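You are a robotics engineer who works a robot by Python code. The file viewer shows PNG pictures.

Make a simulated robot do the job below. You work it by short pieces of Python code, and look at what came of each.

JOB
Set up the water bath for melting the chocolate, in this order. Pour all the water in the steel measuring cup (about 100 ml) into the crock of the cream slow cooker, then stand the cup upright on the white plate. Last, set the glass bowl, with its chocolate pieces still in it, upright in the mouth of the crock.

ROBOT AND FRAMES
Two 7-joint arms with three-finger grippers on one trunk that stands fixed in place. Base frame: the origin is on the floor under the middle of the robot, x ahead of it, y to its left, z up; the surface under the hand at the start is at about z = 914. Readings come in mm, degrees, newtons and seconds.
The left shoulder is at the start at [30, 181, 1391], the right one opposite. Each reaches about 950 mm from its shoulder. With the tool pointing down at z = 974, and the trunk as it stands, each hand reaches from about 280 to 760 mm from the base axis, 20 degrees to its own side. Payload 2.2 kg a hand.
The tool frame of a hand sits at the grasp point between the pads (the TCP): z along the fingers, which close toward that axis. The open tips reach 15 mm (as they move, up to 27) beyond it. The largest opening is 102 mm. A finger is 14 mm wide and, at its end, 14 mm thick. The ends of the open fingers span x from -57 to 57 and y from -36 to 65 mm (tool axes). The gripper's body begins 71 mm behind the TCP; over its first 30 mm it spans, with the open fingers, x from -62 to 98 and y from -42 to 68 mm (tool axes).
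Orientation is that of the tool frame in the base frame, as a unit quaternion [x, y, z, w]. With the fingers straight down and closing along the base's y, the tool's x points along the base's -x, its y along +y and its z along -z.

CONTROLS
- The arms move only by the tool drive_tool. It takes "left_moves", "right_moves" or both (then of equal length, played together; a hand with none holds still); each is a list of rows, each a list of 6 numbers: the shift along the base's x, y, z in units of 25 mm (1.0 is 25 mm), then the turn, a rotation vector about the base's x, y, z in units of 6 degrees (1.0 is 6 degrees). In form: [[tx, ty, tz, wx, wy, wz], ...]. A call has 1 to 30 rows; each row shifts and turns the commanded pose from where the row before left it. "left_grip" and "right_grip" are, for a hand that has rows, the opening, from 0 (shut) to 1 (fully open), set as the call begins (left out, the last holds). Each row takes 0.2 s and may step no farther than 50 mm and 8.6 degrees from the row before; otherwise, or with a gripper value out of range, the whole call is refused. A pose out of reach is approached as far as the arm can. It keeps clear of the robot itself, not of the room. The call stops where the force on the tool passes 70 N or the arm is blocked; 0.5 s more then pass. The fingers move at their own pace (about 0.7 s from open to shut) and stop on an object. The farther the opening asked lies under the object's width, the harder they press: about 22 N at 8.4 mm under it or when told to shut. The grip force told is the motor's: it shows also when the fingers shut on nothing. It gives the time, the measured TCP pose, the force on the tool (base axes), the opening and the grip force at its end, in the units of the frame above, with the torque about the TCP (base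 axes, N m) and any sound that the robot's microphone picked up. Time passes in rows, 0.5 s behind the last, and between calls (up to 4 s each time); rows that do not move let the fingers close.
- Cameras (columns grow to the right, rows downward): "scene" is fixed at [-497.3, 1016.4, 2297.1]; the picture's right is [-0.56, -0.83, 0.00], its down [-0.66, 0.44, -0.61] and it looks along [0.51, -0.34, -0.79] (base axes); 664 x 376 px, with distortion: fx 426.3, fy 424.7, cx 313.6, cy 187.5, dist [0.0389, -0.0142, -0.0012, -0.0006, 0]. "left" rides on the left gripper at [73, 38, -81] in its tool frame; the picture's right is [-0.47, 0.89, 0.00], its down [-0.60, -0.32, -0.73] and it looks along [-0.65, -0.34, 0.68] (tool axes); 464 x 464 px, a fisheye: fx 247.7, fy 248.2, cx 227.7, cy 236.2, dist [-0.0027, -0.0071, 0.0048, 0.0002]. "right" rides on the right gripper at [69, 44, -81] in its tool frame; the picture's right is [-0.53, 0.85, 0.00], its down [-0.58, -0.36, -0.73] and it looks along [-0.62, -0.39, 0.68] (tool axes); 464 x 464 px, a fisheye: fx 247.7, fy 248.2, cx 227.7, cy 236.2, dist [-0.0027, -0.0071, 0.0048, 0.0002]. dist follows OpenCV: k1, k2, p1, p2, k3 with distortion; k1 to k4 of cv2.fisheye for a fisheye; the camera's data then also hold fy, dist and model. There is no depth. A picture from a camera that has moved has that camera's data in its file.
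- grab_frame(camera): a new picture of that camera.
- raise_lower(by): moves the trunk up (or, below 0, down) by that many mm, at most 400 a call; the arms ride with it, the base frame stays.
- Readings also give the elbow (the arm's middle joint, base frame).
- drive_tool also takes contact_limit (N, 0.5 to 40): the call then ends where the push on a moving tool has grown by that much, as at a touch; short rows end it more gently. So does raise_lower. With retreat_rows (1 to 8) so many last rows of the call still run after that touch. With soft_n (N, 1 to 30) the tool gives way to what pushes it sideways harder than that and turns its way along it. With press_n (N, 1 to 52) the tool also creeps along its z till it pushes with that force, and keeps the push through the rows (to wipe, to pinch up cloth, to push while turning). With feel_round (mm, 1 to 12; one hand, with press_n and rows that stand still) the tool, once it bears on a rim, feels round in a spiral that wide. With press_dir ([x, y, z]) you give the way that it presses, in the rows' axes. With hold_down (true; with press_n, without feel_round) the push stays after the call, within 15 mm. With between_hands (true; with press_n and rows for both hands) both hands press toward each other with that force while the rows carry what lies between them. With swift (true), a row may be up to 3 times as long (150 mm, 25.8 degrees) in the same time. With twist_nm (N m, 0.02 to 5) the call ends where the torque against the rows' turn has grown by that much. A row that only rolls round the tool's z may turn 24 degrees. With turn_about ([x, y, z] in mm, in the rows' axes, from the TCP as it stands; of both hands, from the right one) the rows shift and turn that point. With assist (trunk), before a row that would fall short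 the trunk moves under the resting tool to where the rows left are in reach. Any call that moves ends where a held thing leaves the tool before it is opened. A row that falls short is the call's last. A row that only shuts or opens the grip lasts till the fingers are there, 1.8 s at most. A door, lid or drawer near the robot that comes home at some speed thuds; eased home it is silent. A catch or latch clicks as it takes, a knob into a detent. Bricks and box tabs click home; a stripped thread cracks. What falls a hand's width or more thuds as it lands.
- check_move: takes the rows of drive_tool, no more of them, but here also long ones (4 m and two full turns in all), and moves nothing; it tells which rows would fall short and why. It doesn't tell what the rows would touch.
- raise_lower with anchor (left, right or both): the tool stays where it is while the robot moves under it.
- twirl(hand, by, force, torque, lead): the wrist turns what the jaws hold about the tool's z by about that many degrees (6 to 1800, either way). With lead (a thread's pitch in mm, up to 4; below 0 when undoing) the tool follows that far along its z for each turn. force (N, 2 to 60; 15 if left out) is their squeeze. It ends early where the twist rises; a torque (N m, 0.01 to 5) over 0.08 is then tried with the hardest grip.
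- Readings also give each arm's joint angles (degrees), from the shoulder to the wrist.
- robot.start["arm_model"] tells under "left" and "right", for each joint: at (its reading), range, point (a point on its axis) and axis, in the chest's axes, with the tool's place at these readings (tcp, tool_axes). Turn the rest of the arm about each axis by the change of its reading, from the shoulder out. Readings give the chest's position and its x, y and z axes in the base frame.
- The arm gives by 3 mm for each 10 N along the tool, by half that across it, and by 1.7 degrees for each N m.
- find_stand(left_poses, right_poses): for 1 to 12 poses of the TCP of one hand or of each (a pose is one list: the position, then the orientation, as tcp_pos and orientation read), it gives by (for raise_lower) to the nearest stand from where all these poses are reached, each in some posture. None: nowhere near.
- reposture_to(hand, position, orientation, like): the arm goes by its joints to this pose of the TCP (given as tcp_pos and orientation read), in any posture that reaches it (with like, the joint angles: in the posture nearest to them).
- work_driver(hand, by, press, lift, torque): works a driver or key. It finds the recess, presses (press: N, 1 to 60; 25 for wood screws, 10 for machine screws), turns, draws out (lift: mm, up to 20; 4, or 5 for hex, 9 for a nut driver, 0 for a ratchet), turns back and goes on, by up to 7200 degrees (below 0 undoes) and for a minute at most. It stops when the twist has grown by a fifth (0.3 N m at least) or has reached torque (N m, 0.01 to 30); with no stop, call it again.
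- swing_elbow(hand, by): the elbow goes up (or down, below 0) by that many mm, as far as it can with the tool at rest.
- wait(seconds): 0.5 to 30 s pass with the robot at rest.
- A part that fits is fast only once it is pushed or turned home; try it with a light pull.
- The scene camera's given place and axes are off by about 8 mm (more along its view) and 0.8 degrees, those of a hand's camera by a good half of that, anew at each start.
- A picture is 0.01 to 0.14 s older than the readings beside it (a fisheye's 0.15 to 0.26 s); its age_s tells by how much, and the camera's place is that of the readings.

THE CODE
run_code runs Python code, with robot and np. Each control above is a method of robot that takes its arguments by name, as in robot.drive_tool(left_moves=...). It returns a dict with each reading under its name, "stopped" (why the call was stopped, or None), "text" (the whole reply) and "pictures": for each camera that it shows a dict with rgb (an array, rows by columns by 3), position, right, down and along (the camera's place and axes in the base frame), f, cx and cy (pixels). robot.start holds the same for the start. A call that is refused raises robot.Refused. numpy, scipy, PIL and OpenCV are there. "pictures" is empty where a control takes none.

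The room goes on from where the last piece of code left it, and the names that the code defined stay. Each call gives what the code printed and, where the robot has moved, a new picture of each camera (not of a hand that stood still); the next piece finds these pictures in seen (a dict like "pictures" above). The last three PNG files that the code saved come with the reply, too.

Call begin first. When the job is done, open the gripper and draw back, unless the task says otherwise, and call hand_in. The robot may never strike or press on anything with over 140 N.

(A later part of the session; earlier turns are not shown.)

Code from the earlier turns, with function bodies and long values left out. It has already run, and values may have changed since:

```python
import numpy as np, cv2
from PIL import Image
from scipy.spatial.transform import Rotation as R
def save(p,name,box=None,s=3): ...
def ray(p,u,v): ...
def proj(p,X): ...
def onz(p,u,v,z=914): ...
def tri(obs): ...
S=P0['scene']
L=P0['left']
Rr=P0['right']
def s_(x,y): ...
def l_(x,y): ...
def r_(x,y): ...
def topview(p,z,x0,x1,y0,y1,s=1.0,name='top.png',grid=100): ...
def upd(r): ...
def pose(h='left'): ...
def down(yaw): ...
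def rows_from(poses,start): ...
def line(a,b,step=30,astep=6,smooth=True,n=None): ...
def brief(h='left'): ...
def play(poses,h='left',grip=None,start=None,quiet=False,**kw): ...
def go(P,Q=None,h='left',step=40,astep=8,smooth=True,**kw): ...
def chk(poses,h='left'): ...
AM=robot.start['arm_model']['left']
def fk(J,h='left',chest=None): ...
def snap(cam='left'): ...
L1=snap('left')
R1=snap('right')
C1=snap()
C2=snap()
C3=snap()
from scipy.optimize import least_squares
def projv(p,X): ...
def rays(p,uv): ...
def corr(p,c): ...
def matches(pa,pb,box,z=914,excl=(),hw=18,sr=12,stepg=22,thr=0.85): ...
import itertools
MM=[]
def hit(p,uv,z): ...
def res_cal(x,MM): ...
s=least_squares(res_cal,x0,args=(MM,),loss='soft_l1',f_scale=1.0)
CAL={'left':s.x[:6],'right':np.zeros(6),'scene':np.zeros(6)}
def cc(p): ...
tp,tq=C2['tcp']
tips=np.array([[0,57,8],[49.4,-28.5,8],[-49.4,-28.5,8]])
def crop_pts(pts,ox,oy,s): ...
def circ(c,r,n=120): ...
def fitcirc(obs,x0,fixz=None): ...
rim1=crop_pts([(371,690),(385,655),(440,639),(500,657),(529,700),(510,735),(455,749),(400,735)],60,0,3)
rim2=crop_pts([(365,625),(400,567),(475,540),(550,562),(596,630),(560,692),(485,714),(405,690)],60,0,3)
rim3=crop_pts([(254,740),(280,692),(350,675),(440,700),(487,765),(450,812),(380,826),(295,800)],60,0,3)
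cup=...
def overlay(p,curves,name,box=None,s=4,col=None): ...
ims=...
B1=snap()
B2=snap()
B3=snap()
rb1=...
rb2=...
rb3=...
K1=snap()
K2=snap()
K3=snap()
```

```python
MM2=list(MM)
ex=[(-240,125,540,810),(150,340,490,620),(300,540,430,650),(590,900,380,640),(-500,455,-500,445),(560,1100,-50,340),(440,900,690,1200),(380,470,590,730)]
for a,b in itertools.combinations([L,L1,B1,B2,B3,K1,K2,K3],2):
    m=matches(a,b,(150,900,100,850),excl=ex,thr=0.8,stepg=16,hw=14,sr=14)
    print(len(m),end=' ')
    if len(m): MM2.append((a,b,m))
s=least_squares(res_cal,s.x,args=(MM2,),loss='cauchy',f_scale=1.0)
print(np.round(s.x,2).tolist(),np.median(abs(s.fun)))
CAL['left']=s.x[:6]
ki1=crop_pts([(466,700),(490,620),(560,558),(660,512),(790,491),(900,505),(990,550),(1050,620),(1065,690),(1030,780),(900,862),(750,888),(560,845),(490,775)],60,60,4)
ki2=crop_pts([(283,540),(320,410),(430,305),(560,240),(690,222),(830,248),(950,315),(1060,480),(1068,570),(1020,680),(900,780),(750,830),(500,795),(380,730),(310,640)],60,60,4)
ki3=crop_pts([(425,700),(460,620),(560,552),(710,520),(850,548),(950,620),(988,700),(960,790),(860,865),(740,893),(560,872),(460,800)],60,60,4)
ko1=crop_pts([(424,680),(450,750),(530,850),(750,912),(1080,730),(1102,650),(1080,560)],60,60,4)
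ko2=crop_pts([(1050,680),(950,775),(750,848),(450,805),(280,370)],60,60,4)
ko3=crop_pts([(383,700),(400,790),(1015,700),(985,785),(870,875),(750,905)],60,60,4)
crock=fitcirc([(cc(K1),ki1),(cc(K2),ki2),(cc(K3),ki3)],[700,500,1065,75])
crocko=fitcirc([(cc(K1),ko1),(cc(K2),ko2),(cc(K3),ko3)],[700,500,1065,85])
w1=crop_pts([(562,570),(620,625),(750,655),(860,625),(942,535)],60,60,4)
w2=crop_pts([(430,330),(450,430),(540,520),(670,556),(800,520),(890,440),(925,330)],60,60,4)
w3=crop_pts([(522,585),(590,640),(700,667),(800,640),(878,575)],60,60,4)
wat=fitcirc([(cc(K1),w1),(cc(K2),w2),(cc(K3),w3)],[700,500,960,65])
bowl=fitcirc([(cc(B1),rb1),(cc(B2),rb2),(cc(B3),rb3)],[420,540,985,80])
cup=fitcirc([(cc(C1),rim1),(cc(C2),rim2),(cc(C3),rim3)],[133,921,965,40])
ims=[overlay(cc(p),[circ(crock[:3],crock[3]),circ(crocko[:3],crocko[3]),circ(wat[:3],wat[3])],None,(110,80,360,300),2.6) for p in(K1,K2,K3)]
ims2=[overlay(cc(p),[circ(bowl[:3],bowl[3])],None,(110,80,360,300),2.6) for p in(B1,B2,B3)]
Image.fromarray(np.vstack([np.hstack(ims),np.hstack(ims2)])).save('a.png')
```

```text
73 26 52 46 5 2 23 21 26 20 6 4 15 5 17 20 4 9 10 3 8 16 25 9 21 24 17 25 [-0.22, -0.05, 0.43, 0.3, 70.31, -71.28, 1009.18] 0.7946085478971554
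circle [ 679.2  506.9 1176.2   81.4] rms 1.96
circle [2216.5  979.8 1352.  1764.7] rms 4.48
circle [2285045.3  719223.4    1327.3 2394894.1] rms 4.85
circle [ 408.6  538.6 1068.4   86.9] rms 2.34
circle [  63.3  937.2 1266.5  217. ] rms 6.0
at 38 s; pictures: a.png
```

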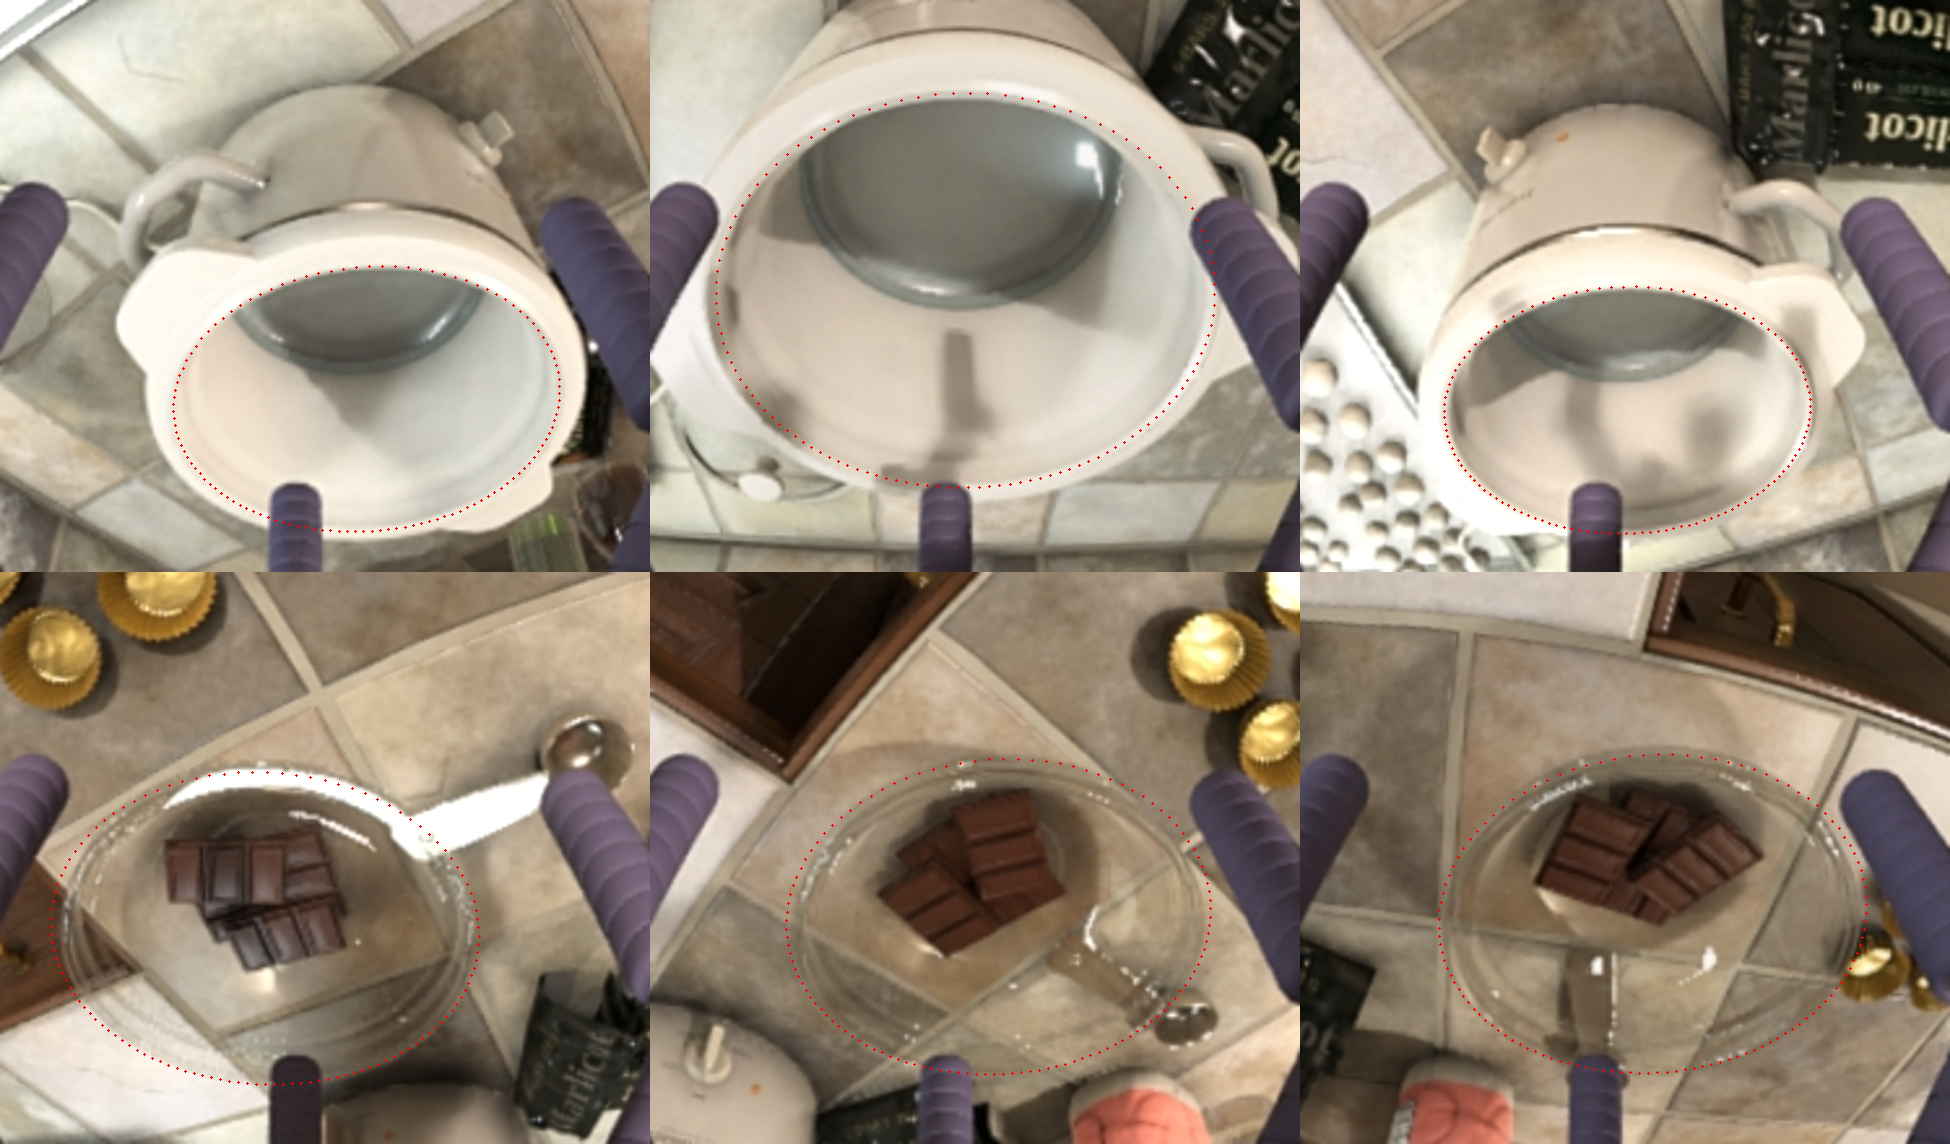

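```python
def rc(x): return res_cal(np.r_[x,914],MM2)
s=least_squares(rc,np.zeros(6),loss='soft_l1',f_scale=0.7)
print(np.round(s.x,2).tolist(),np.median(abs(s.fun)))
CAL['left']=s.x[:6]
print(proj(cc(C2),tp+tq.apply(tips)).tolist())
def fitcirc(obs,x0,fixz=None):
    def f(x):
        z=x[2] if fixz is None else fixz; o=[]
        for p,uv in obs:
            H=hit(p,uv,z); d=H[:,:2]-x[:2]; n=d/np.linalg.norm(d,axis=1)[:,None]
            Q=np.c_[x[:2]+n*x[3],np.full(len(n),z)]; T=np.c_[-n[:,1],n[:,0],0*n[:,0]]
            a=proj(p,Q); t=proj(p,Q+T)-a; t/=np.linalg.norm(t,axis=1)[:,None]
            e=uv-a; o.append(e[:,0]*t[:,1]-e[:,1]*t[:,0])
        return np.concatenate(o)
    s=least_squares(f,x0,loss='soft_l1'); print('circle',s.x,'rms px',np.sqrt(np.mean(s.fun**2)).round(2)); return s.x
crock=fitcirc([(cc(K1),ki1),(cc(K2),ki2),(cc(K3),ki3)],[700,500,1065,75])
crocko=fitcirc([(cc(K1),ko1),(cc(K2),ko2),(cc(K3),ko3)],[700,500,1065,85])
wat=fitcirc([(cc(K1),w1),(cc(K2),w2),(cc(K3),w3)],[700,500,960,65])
bowl=fitcirc([(cc(B1),rb1),(cc(B2),rb2),(cc(B3),rb3)],[420,540,985,80])
cup=fitcirc([(cc(C1),rim1),(cc(C2),rim2),(cc(C3),rim3)],[133,921,965,40])
ims=[overlay(cc(p),[circ(crock[:3],crock[3]),circ(crocko[:3],crocko[3]),circ(wat[:3],wat[3])],None,(110,80,360,300),2.6) for p in(K1,K2,K3)]
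ims2=[overlay(cc(p),[circ(bowl[:3],bowl[3])],None,(110,80,360,300),2.6) for p in(B1,B2,B3)]
Image.fromarray(np.vstack([np.hstack(ims),np.hstack(ims2)])).save('a.png')
for p in (B1,B2,B3,K1,K2,K3,C1,C2,C3):
    a,b=p['tcp']; print(b.inv().apply(p['position']-a), b.inv().apply(p['along'])*100)
```

```text
[-0.17, -0.08, 0.41, 0.48, 0.95, -6.38] 0.9004667331310046
[[332.0837691159305, 175.7125109602308], [119.98681460753073, 170.8796727144908], [223.2583762299643, 278.38251874492363]]
circle [ 679.1  506.4 1081.7   81.4] rms px 1.37
circle [ 677.8  505.4 1080.4   92.3] rms px 1.2
circle [678.5 505.8 973.6  73.4] rms px 0.8
circle [408.5 538.3 971.8  86.7] rms px 2.0
circle [128.4 923.6 970.1  42. ] rms px 0.68
[ 74.   38.2 -81. ] [-64.7 -34.   68.3]
[ 72.6  39.1 -81.9] [-64.8 -34.   68.2]
[ 71.9  39.6 -82.2] [-64.9 -33.8  68.2]
[ 72.6  38.6 -81. ] [-64.8 -34.2  68.1]
[ 74.1  37.7 -82.2] [-64.6 -33.9  68.4]
[ 72.7  38.3 -81.3] [-64.7 -33.8  68.4]
[ 72.1  37.2 -80.9] [-64.6 -33.9  68.4]
[ 72.2  38.9 -80. ] [-64.8 -34.1  68.1]
[ 70.7  39.2 -80.2] [-64.8 -34.   68.2]
at 38 s; pictures: a.png
```

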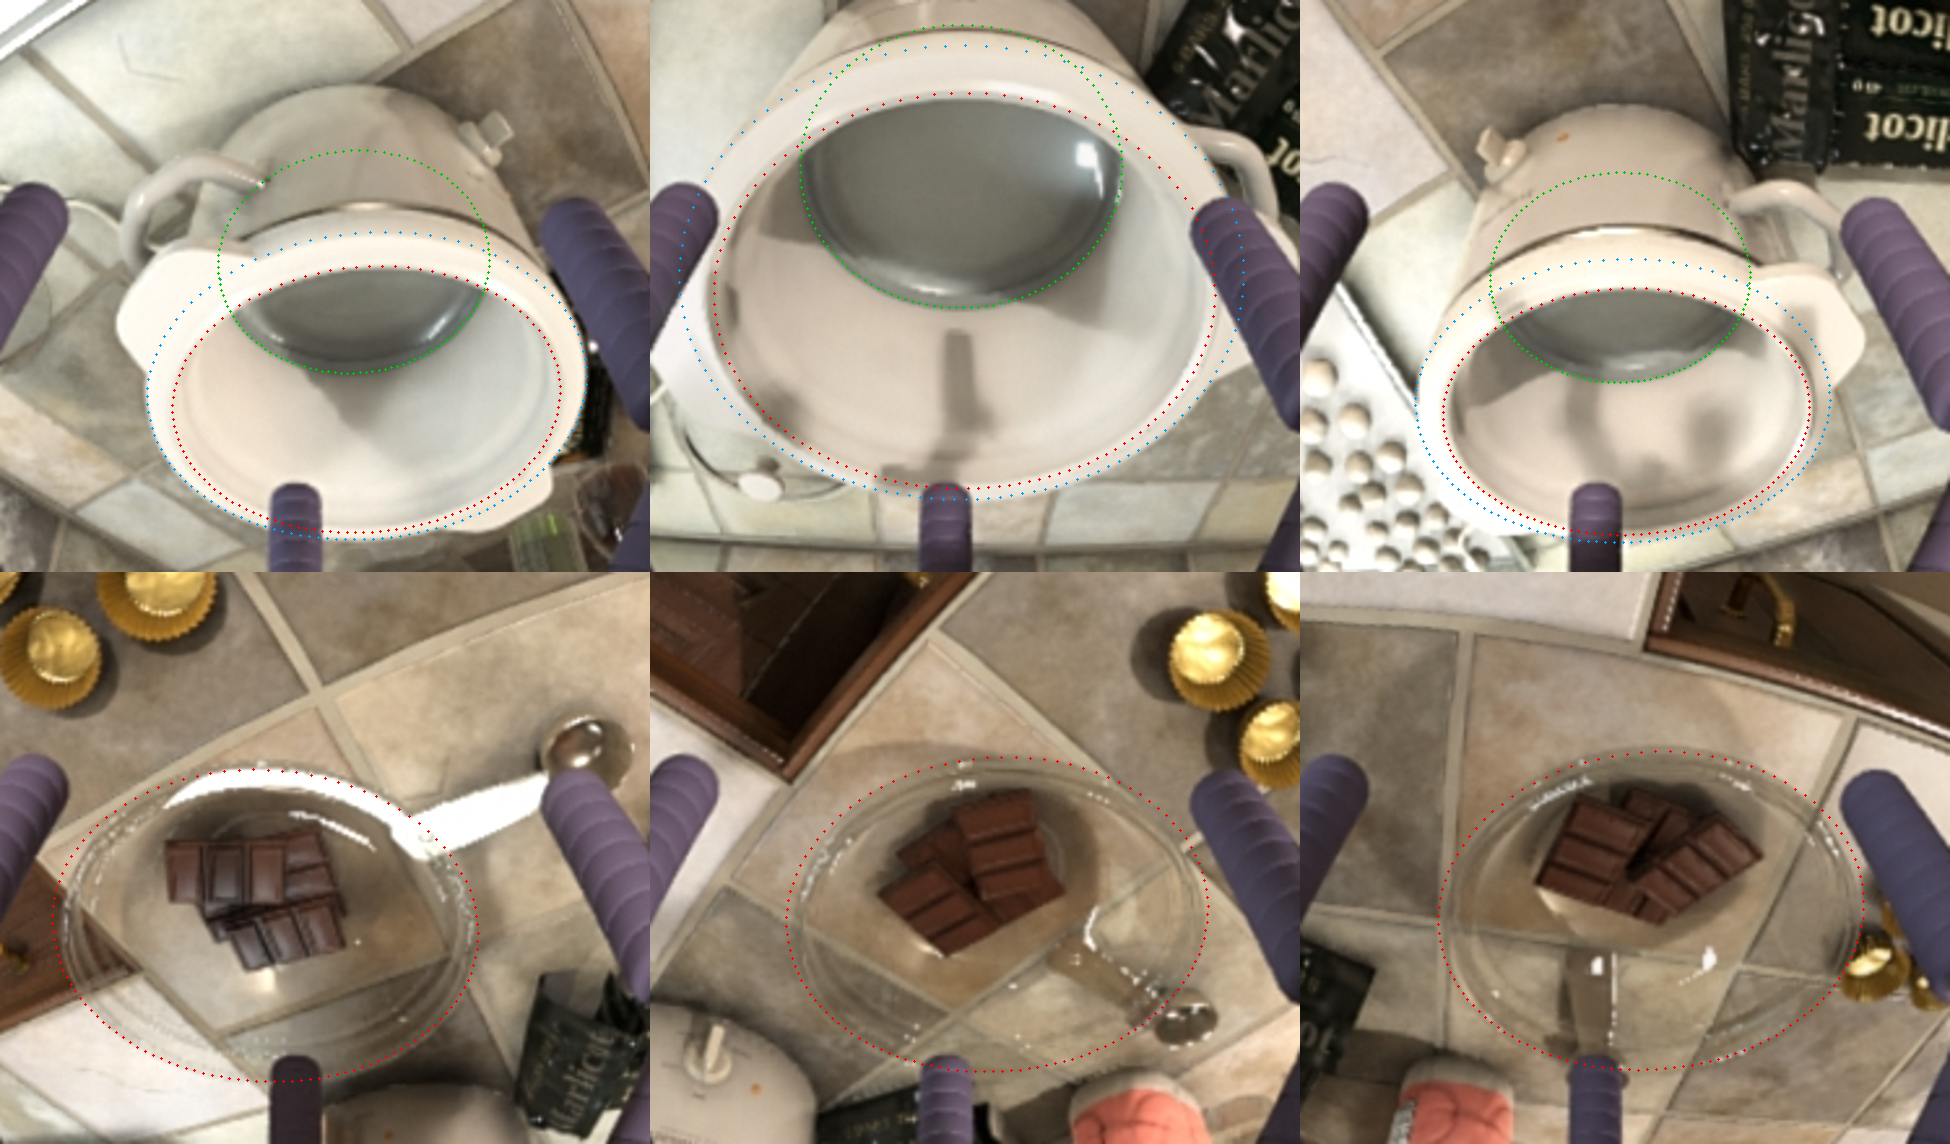

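```python
RNG=np.array(AM['range'])
def ik(P,Q,J0,chest=None,h='left',it=40):
    J=np.array(J0,float)
    for _ in range(it):
        pts,T=fk(J,h,chest); e=np.r_[(np.array(P)-pts[-1])/300,R.from_matrix(Q.as_matrix()@T.T).as_rotvec()]
        if np.linalg.norm(e)<5e-4: break
        Jm=np.zeros((6,7))
        for i in range(7):
            d=J.copy(); d[i]+=0.1; p2,T2=fk(d,h,chest)
            Jm[:,i]=np.r_[(p2[-1]-pts[-1])/300,R.from_matrix(T2@T.T).as_rotvec()]/np.radians(0.1)
        dq=np.degrees(Jm.T@np.linalg.solve(Jm@Jm.T+1e-3*np.eye(6),e)); dq*=min(1,10/np.abs(dq).max())
        J=np.clip(J+dq,RNG[:,0],RNG[:,1])
    return J,np.linalg.norm(e)
def azv(a): return np.array([np.cos(np.radians(a)),np.sin(np.radians(a)),0])
def lean(az,t): # turns a down-pointing z toward azimuth az by t degrees
    return R.from_rotvec(np.cross([0,0,-1],azv(az))*np.radians(t))
def Rz(a): return R.from_euler('z',a,degrees=True)
CUP=np.array([128.4,923.6,970.]); CR=np.array([678.5,506,1081.])
for t in(6,8,10,12):
    Q=lean(82,t)*down(-22)
    print(t,chk([([450,560,1200],down(0)),([110,750,1100],Q),(CUP+[0,0,40],Q),(CUP+[0,0,-10],Q)])[:150])
Qg=lean(82,11)*down(-22); Pg=CUP+[0,0,-10]
# lip: in the gap at the tool's -y
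lipaz=-90-22
lip0=CUP+42*azv(lipaz)
def pourpose(az,phi,lip):
    T=lean(az,phi)*Rz(az-(lipaz+180))
    return np.array(lip)+T.apply(Pg-lip0),T*Qg
for az in(0,10,26,45,65):
    J=np.array([20,20,10,70,-15,60,-90.]); print('az',az)
    for phi in range(15,116,5):
        P,Q=pourpose(az,phi,CR+[0,0,60]); J,e=ik(P,Q,J)
        if phi%20==15: print('  ',phi,J.round(0),round(e,3))
```

```text
6 every row is in reach
8 every row is in reach
10 every row is in reach
12 every row is in reach
az 0
   15 [  22.   43.    4.   46.  -11.   55. -113.] 0.0
   35 [  26.   27.   14.   64.    8.   24. -129.] 0.0
   55 [  30.    2.   74.   24.   54.   21. -172.] 0.0
   75 [  33.    2.   95.    2.   89.   28. -172.] 0.573
   95 [  36.    9.   95.    2.  127.   45. -172.] 1.159
   115 [  35.   25.   95.    2.  148.   71. -172.] 1.499
az 10
   15 [ 21.  43.   5.  47. -17.  53. -99.] 0.0
   35 [  24.   26.   15.   66.  -14.   20. -101.] 0.0
   55 [  27.   -1.   74.   30.   47.    8. -161.] 0.0
   75 [  30.    0.   95.    2.   91.   14. -172.] 0.556
   95 [  26.   11.   95.    2.  136.    3. -172.] 1.508
   115 [  26.   16.   95.    2.  115.    2. -172.] 1.598
az 26
   15 [ 20.  43.   5.  46. -27.  55. -78.] 0.0
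   35 [ 21.  25.  20.  63. -50.  25. -54.] 0.0
   55 [  22.    0.   70.   36. -103.   13.   -3.] 0.0
   75 [  24.   -6.   95.   16. -164.   22.   62.] 0.126
   95 [  27.    1.   95.   18. -164.   51.   77.] 0.444
   115 [  29.   19.   95.    4. -164.   74.   81.] 0.588
az 45
   15 [ 19.  45.   5.  43. -36.  60. -56.] 0.0
   35 [ 17.  28.  20.  59. -66.  39. -25.] 0.0
   55 [  16.   15.   42.   60. -111.   38.   17.] 0.0
   75 [  17.   10.   57.   55. -142.   52.   44.] 0.0
   95 [  20.   15.   64.   50. -160.   72.   57.] 0.0
   115 [  23.   27.   66.   37. -164.   90.   62.] 0.185
az 65
   15 [ 18.  51.   2.  36. -41.  70. -36.] 0.0
   35 [ 14.  35.  16.  53. -69.  56. -10.] 0.0
   55 [ 12.  28.  28.  59. -99.  58.  17.] 0.0
   75 [  12.   28.   36.   59. -123.   71.   36.] 0.0
   95 [  14.   33.   41.   56. -141.   87.   46.] 0.0
   115 [  18.   43.   41.   47. -156.  102.   49.] 0.0
at 38 s; pictures: scene
```

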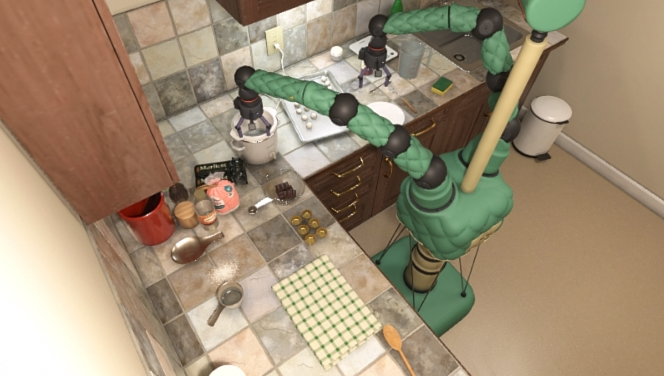

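```python
Qg=lean(82,8)*down(-22); Pg=CUP+[0,0,-10]
for az in(-20,0,6,12,26,45,55,65,75):
    ps=[pourpose(az,15,CR+[-40,-20,100])]+[pourpose(az,phi,CR+[0,0,60]) for phi in range(20,121,5)]
    print(az,chk(ps)[:330])
```

```text
-20 left hand would fall short: row 11, 12, 13, 14, 15, 16, 17, 18, 19, 20, 21, 22 (row 11: joint 4, 7 at its end (1 is at the shoulder); short by 5.0 mm and 7.0 degrees; another posture of the arm reaches the last pose; with assist the robot looks for a place from which the rows are in reach)
0 left hand would fall short: row 12, 13, 14, 15, 16, 17, 18, 19, 20, 21, 22 (row 12: joint 4, 7 at its end (1 is at the shoulder); short by 4.0 mm and 6.0 degrees; another posture of the arm reaches the last pose; with assist the robot looks for a place from which the rows are in reach)
6 left hand would fall short: row 12, 13, 14, 15, 16, 17, 18, 19, 20, 21, 22 (row 12: joint 3, 4, 7 at its end (1 is at the shoulder); short by 3.0 mm and 5.0 degrees; another posture of the arm reaches the last pose; with assist the robot looks for a place from which the rows are in reach)
12 every row is in reach
26 left hand would fall short: row 14, 15, 16, 17, 18, 19, 20, 21, 22 (row 14: joint 3, 5 at its end (1 is at the shoulder); short by 3.0 mm and 5.0 degrees; another posture of the arm reaches the last pose; with assist the robot looks for a place from which the rows are in reach)
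45 left hand would fall short: row 20, 21, 22 (row 20: joint 3, 4, 5 at its end (1 is at the shoulder); short by 3.0 mm and 3.0 degrees; another posture of the arm reaches the last pose; with assist the robot looks for a place from which the rows are in reach)
55 every row is in reach
65 every row is in reach
75 every row is in reach
at 38 s; pictures: scene
```

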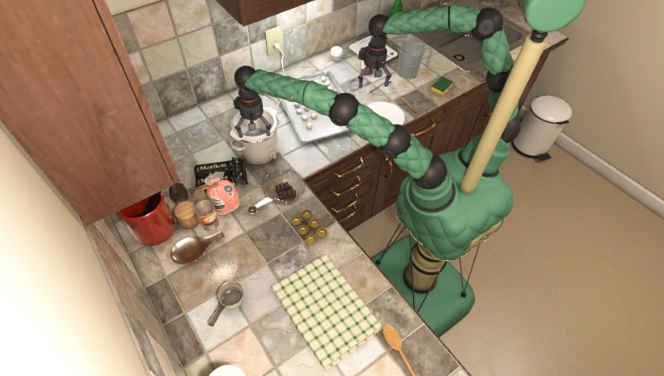

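```python
AZ=65
def bodyclear(P,Q):
    # least height of the gripper's body and wrist above the crock's rim (rim ring and ears, radius up to 118)
    a=np.radians(np.arange(0,360,10)); pts=[]
    for s_,r_ in [(s,45) for s in range(71,280,10)]:
        pts.append(np.c_[r_*np.cos(a),r_*np.sin(a),np.full(len(a),-s_)])
    X=P+Q.apply(np.vstack(pts)); d=np.linalg.norm(X[:,:2]-CR[:2],axis=1); m=(d<118)&(d>72)
    return (X[m,2]-CR[2]).min() if m.any() else 999
for phi in range(20,121,10):
    P,Q=pourpose(AZ,phi,CR+5*azv(AZ)); print(phi,round(bodyclear(P,Q)),end=' | ')
print()
go(*pourpose(AZ,15,CR+[-40,-20,120]))
for a,b in((15,50),(50,85),(85,110)):
    play([pourpose(AZ,phi,CR+[0,0,110]) for phi in np.arange(a+2.5,b+.1,2.5)])
save(snap('scene'),'a.png',(180,40,400,220),5)
```

```text
20 135 | 30 96 | 40 67 | 50 47 | 60 28 | 70 13 | 80 -1 | 90 -20 | 100 -43 | 110 -67 | 120 -99 | 
t 40.2 stop None p [ 657.6  523.8 1203.7] z [ 13.1  36.5 -92.2] F [0.3, -0.4, 0.3] T [0.04, 0.01, 0.03] w 100.0 gf 0.0 J [15.5, 37.2, 6.4, 45.7, -38.9, 72.6, -35.3] elb [290.9, 334.8, 1408.8]
t 43.6 stop None p [ 693.2  537.6 1216.5] z [ 32.9  78.  -53.3] F [-0.1, -0.4, -0.2] T [-0.01, -0.02, 0.01] w 100.0 gf 0.0 J [11.1, 27.0, 22.8, 55.9, -83.9, 57.0, 1.0] elb [279.8, 316.4, 1416.2]
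t 47.7 stop None p [ 683.4  519.4 1232.9] z [39.3 91.8  5.6] F [0.2, -0.6, -0.3] T [0.01, 0.02, 0.01] w 100.0 gf 0.2 J [10.9, 23.2, 39.3, 59.6, -128.7, 74.6, 36.4] elb [280.7, 304.1, 1384.6]
t 50.2 stop None p [ 677.8  500.9 1232.9] z [34.6 81.6 46.2] F [0.2, 0.9, -0.3] T [0.01, 0.0, 0.0] w 100.0 gf 0.1 J [14.2, 31.4, 43.1, 53.7, -149.5, 93.8, 45.4] elb [306.7, 306.5, 1329.7]
at 50 s; pictures: scene, left, a.png
```

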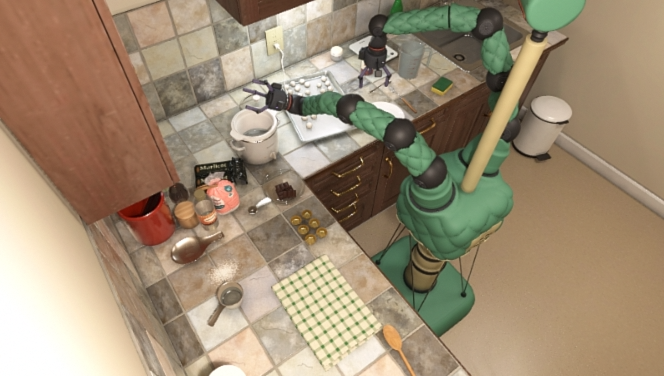

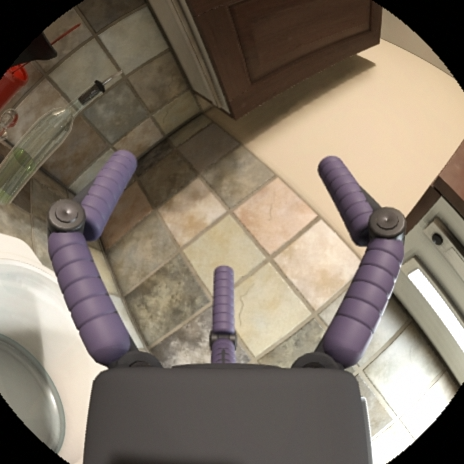

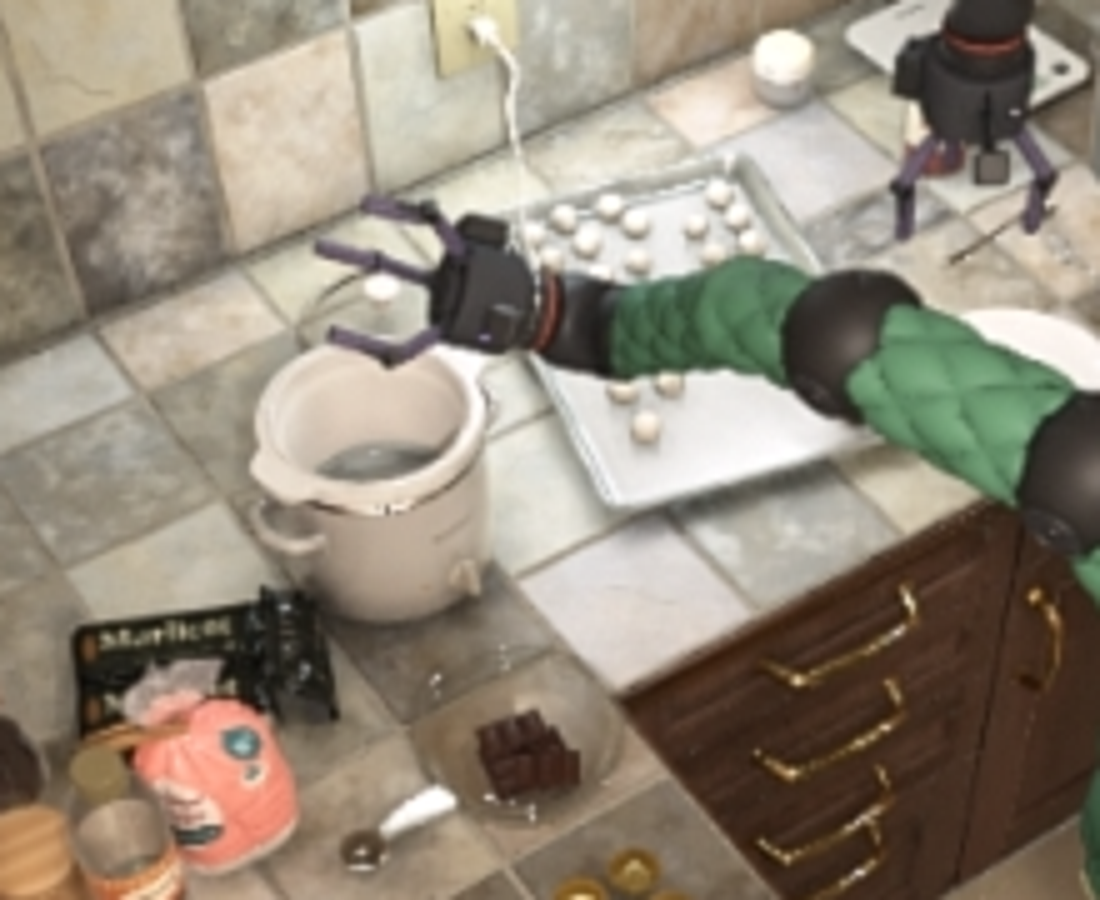

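```python
play([pourpose(AZ,phi,CR+[0,0,110]) for phi in np.arange(105,19,-5)]+line(pourpose(AZ,20,CR+[0,0,110]),([560,480,1200],down(-30)),30,6))
go([470,-120,1150],down(40),h='right'); robot.wait(seconds=0.5); R2=snap('right')
print(chk([([330,-430,1200],down(0))],'right'))
go([330,-430,1200],down(0),h='right')
save(R2,'a.png',(60,0,400,300),3); save(R1,'b.png',(60,0,400,300),3)
```

```text
t 56.1 stop None p [ 561.1  480.5 1200. ] z [  -0.1    0.4 -100. ] F [-0.1, -0.5, -0.4] T [0.03, 0.01, 0.02] w 100.0 gf 0.2 J [20.4, 24.7, 8.8, 59.0, -19.2, 80.5, -48.3] elb [232.7, 355.3, 1452.4]
t 59.1 stop None p [ 467.1 -122.8 1151.4] z [  -0.2   -0.1 -100. ] F [0.0, -0.7, -0.6] T [-0.01, 0.01, 0.01] w 99.7 gf 0.1 J [-15.4, 14.8, 7.2, 105.5, -22.5, 60.1, -12.0] elb [176.0, -259.4, 1526.6]
every row is in reach
t 63.4 stop None p [ 329.8 -430.9 1200.2] z [   0.2   -0.4 -100. ] F [0.6, -0.2, -0.7] T [0.0, -0.01, 0.02] w 99.7 gf 0.1 J [26.9, -8.1, 1.9, 113.2, -19.9, 64.7, -20.0] elb [21.5, -306.1, 1544.4]
at 63 s; pictures: scene, right, left, a.png, b.png
```

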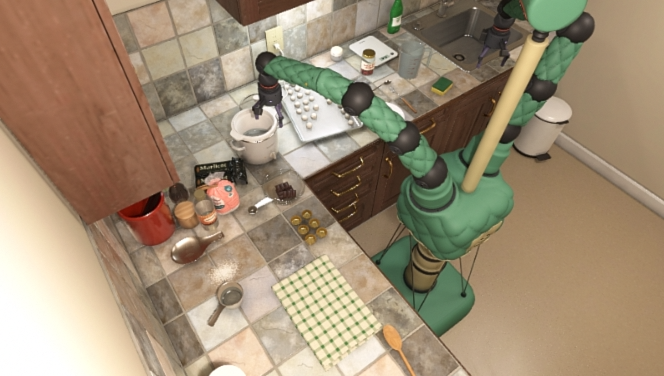

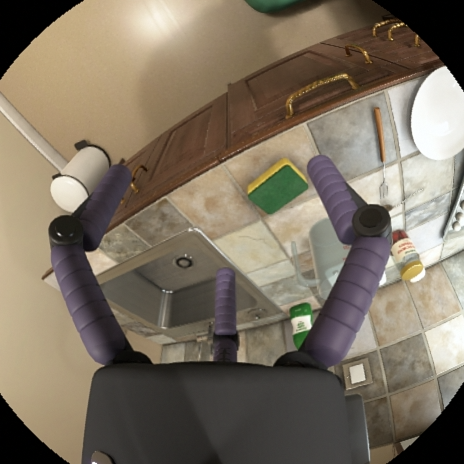

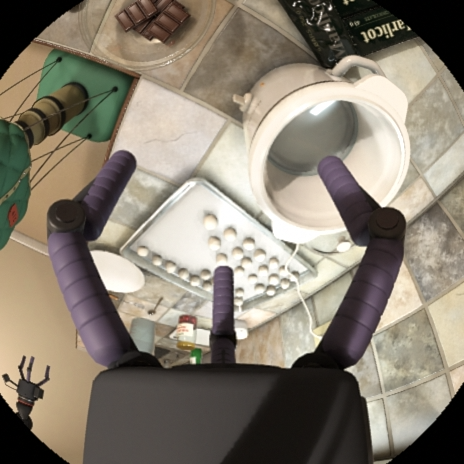

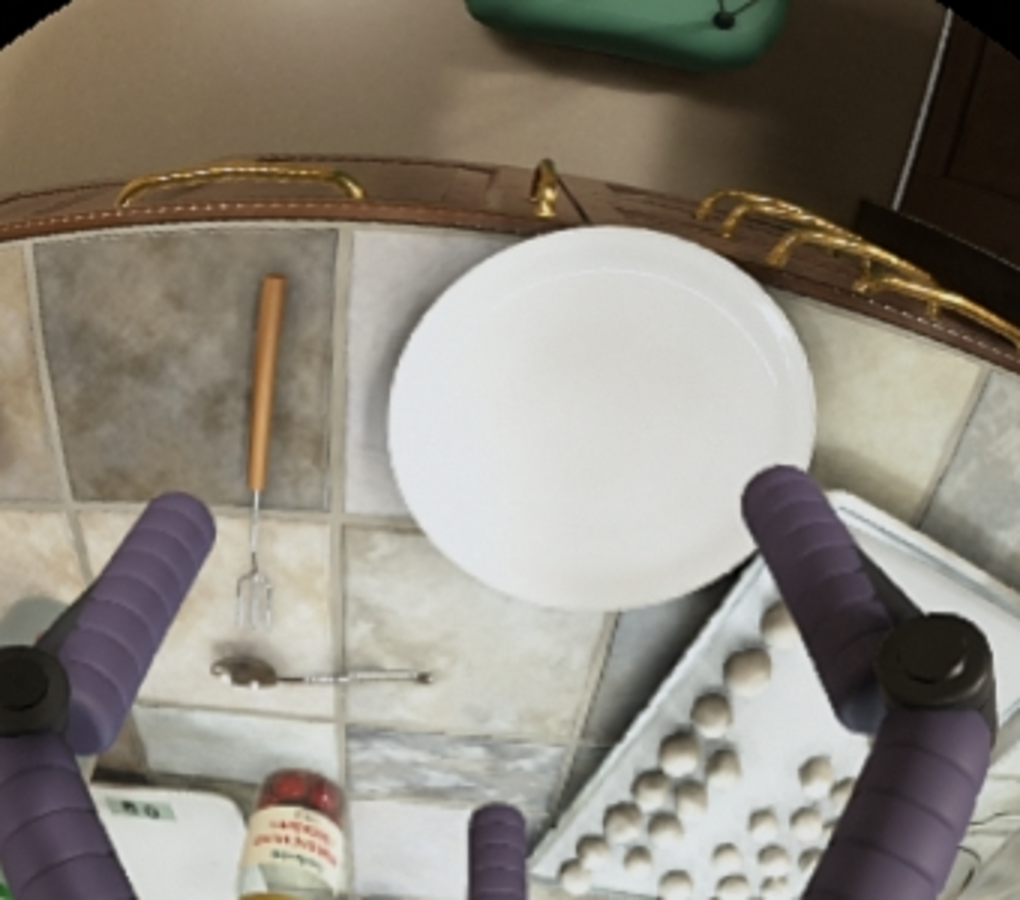

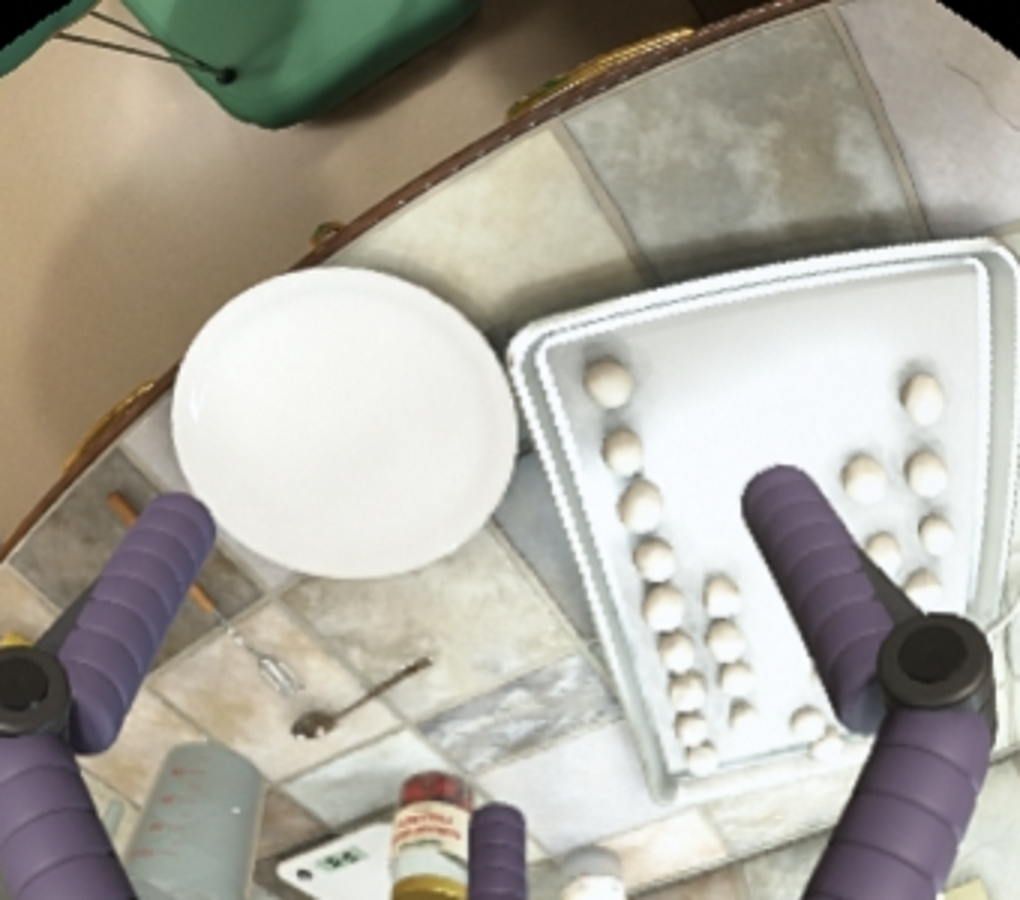

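```python
pp2=crop_pts([(388,420),(420,320),(520,243),(620,225),(740,268),(817,410),(700,587),(600,610),(470,570)],60,0,3)
pp1=crop_pts([(172,420),(210,320),(335,266),(450,305),(518,420),(480,530),(355,579),(250,548)],60,0,3)
pp0=crop_pts([(190,435),(240,320),(360,278),(480,330),(525,430),(480,540),(360,587),(240,540)],100,0,4)
plate=fitcirc([(R2,pp2),(R1,pp1),(Rr,pp0)],[540,-70,935,100])
print(chk([([530,-65,1150],lean(-26,8)*down(-130)),([530,-65,970],lean(-26,8)*down(-130))]))
go([300,600,1150],down(-22))
go([120,820,1080],Qg)
go(Pg-Qg.apply([0,0,55]),Qg,step=25); robot.wait(seconds=0.5); G1=snap()
overlay(cc(G1),[circ(CUP,42)],'a.png',(60,0,400,340),3);
```

```text
circle [523.9 -68.9 935.6  97.1] rms px 0.73
every row is in reach
t 67.0 stop None p [ 299.8  600.3 1149.8] z [  -0.3    0.5 -100. ] F [-0.1, 0.0, 0.8] T [-0.01, 0.0, 0.02] w 100.0 gf 0.1 J [50.8, -2.2, 17.0, 87.6, -14.4, 62.5, -67.9] elb [78.8, 359.7, 1506.5]
t 70.1 stop None p [ 121.3  820.8 1080.6] z [  2.   13.4 -99.1] F [-0.4, 0.3, 0.0] T [-0.01, 0.03, -0.02] w 100.0 gf 0.1 J [81.0, 19.0, 12.0, 65.2, -3.5, 56.2, -102.0] elb [60.0, 467.7, 1422.7]
t 72.2 stop None p [ 125.5  916.3 1012.4] z [  2.2  13.4 -99.1] F [0.2, 0.3, -0.3] T [0.01, 0.03, -0.02] w 100.0 gf 0.1 J [82.1, 49.3, 0.5, 34.1, -2.6, 68.5, -104.0] elb [70.7, 541.3, 1286.9]
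at 73 s; pictures: scene, left, a.png
```

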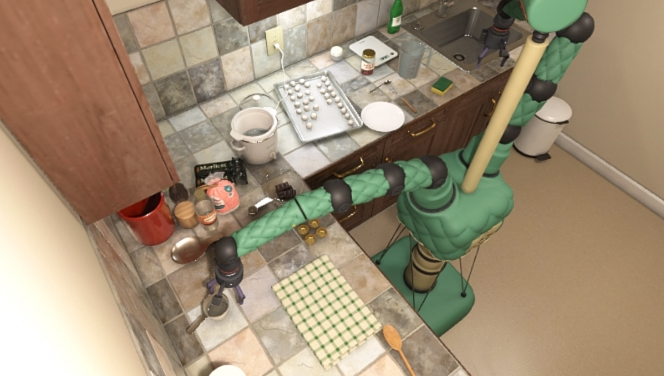

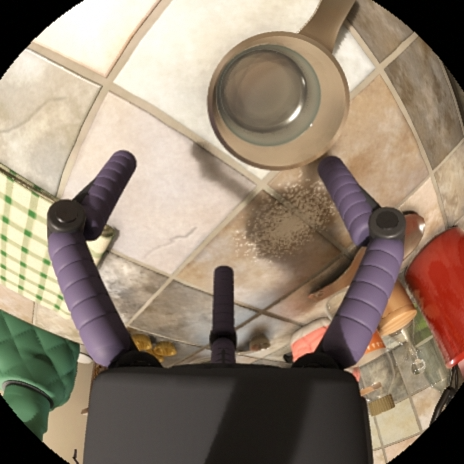

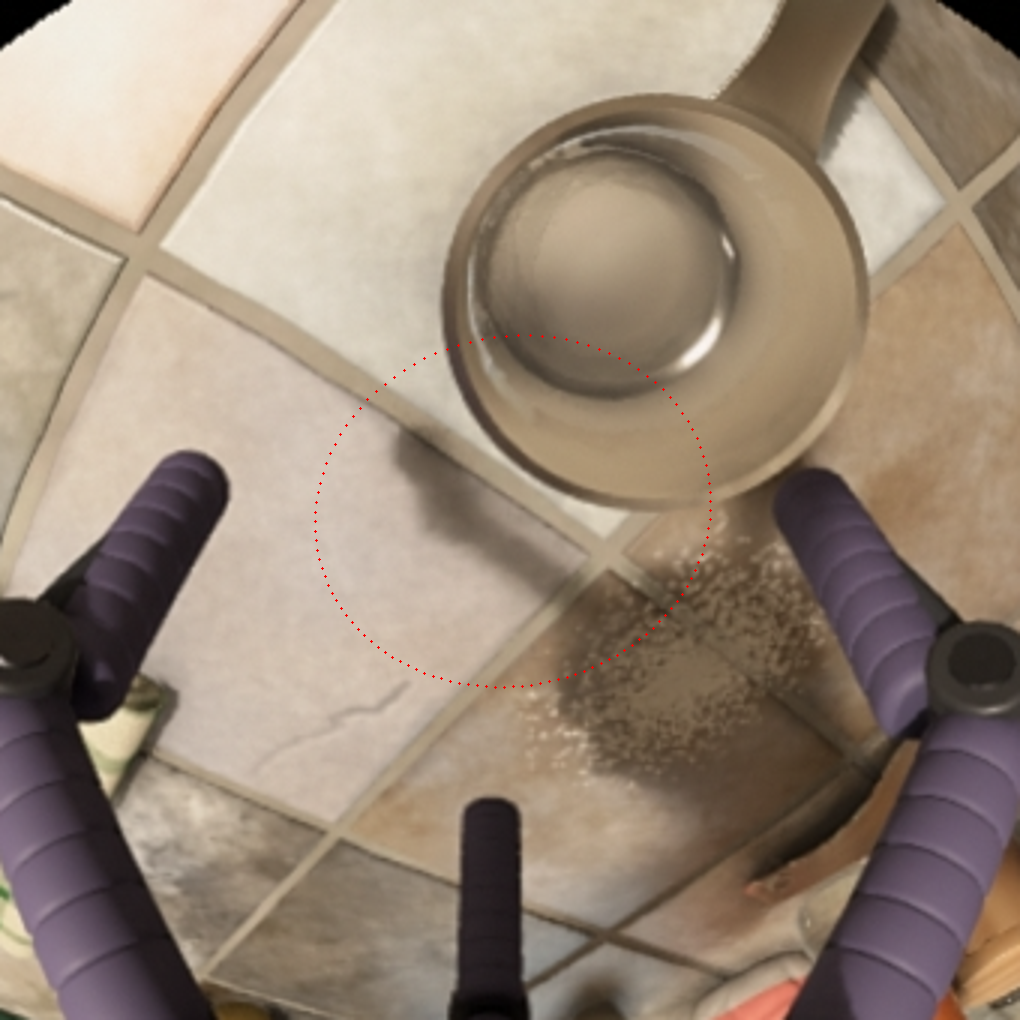

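```python
r=upd(robot.wait(seconds=1.5)); print(r['text'])
G2=snap(); S2=snap('scene')
overlay(cc(G2),[circ(CUP,42)],'a.png',(120,0,400,260),4)
a=overlay(S,[],None,(170,240,290,350),6); b=overlay(S2,[],None,(170,240,290,350),6)
Image.fromarray(np.hstack([a,b])).save('b.png')
```

```text
t: 74.7
left_tcp_pos: [125.5, 916.4, 1012.2]
left_orientation: [0.191, 0.979, 0.068, -0.002]
left_contact_force: [0.0, -0.4, 0.2]
left_mean force: [0.08, 0.09, -0.11]
left_wrist_torque: [0.01, 0.0, -0.02]
left_gripper_width: 100.0
left_gripper_force: 0.0
left_joint angles: [82.0, 49.3, 0.5, 34.1, -2.6, 68.4, -104.0]
left_elbow: [70.7, 541.3, 1286.9]
right_tcp_pos: [330.7, -429.2, 1200.9]
right_orientation: [-0.002, 1.0, -0.003, 0.001]
right_contact_force: [0.3, -0.3, 0.2]
right_mean force: [0.25, 0.08, 0.08]
right_wrist_torque: [0.0, 0.01, 0.01]
right_gripper_width: 99.7
right_gripper_force: 0.1
right_joint angles: [26.9, -7.8, 1.9, 113.0, -19.9, 64.7, -19.9]
right_elbow: [22.1, -306.8, 1543.9]
trunk travel left (down, up): [-275.0, 265.0]
chest position: [1.6, 2.4, 1189.7]
chest axes: [[1.0, 0.0, -0.0013], [0.0, 1.0, -0.0016], [0.0013, 0.0016, 1.0]]
at 75 s; pictures: scene, a.png, b.png
```

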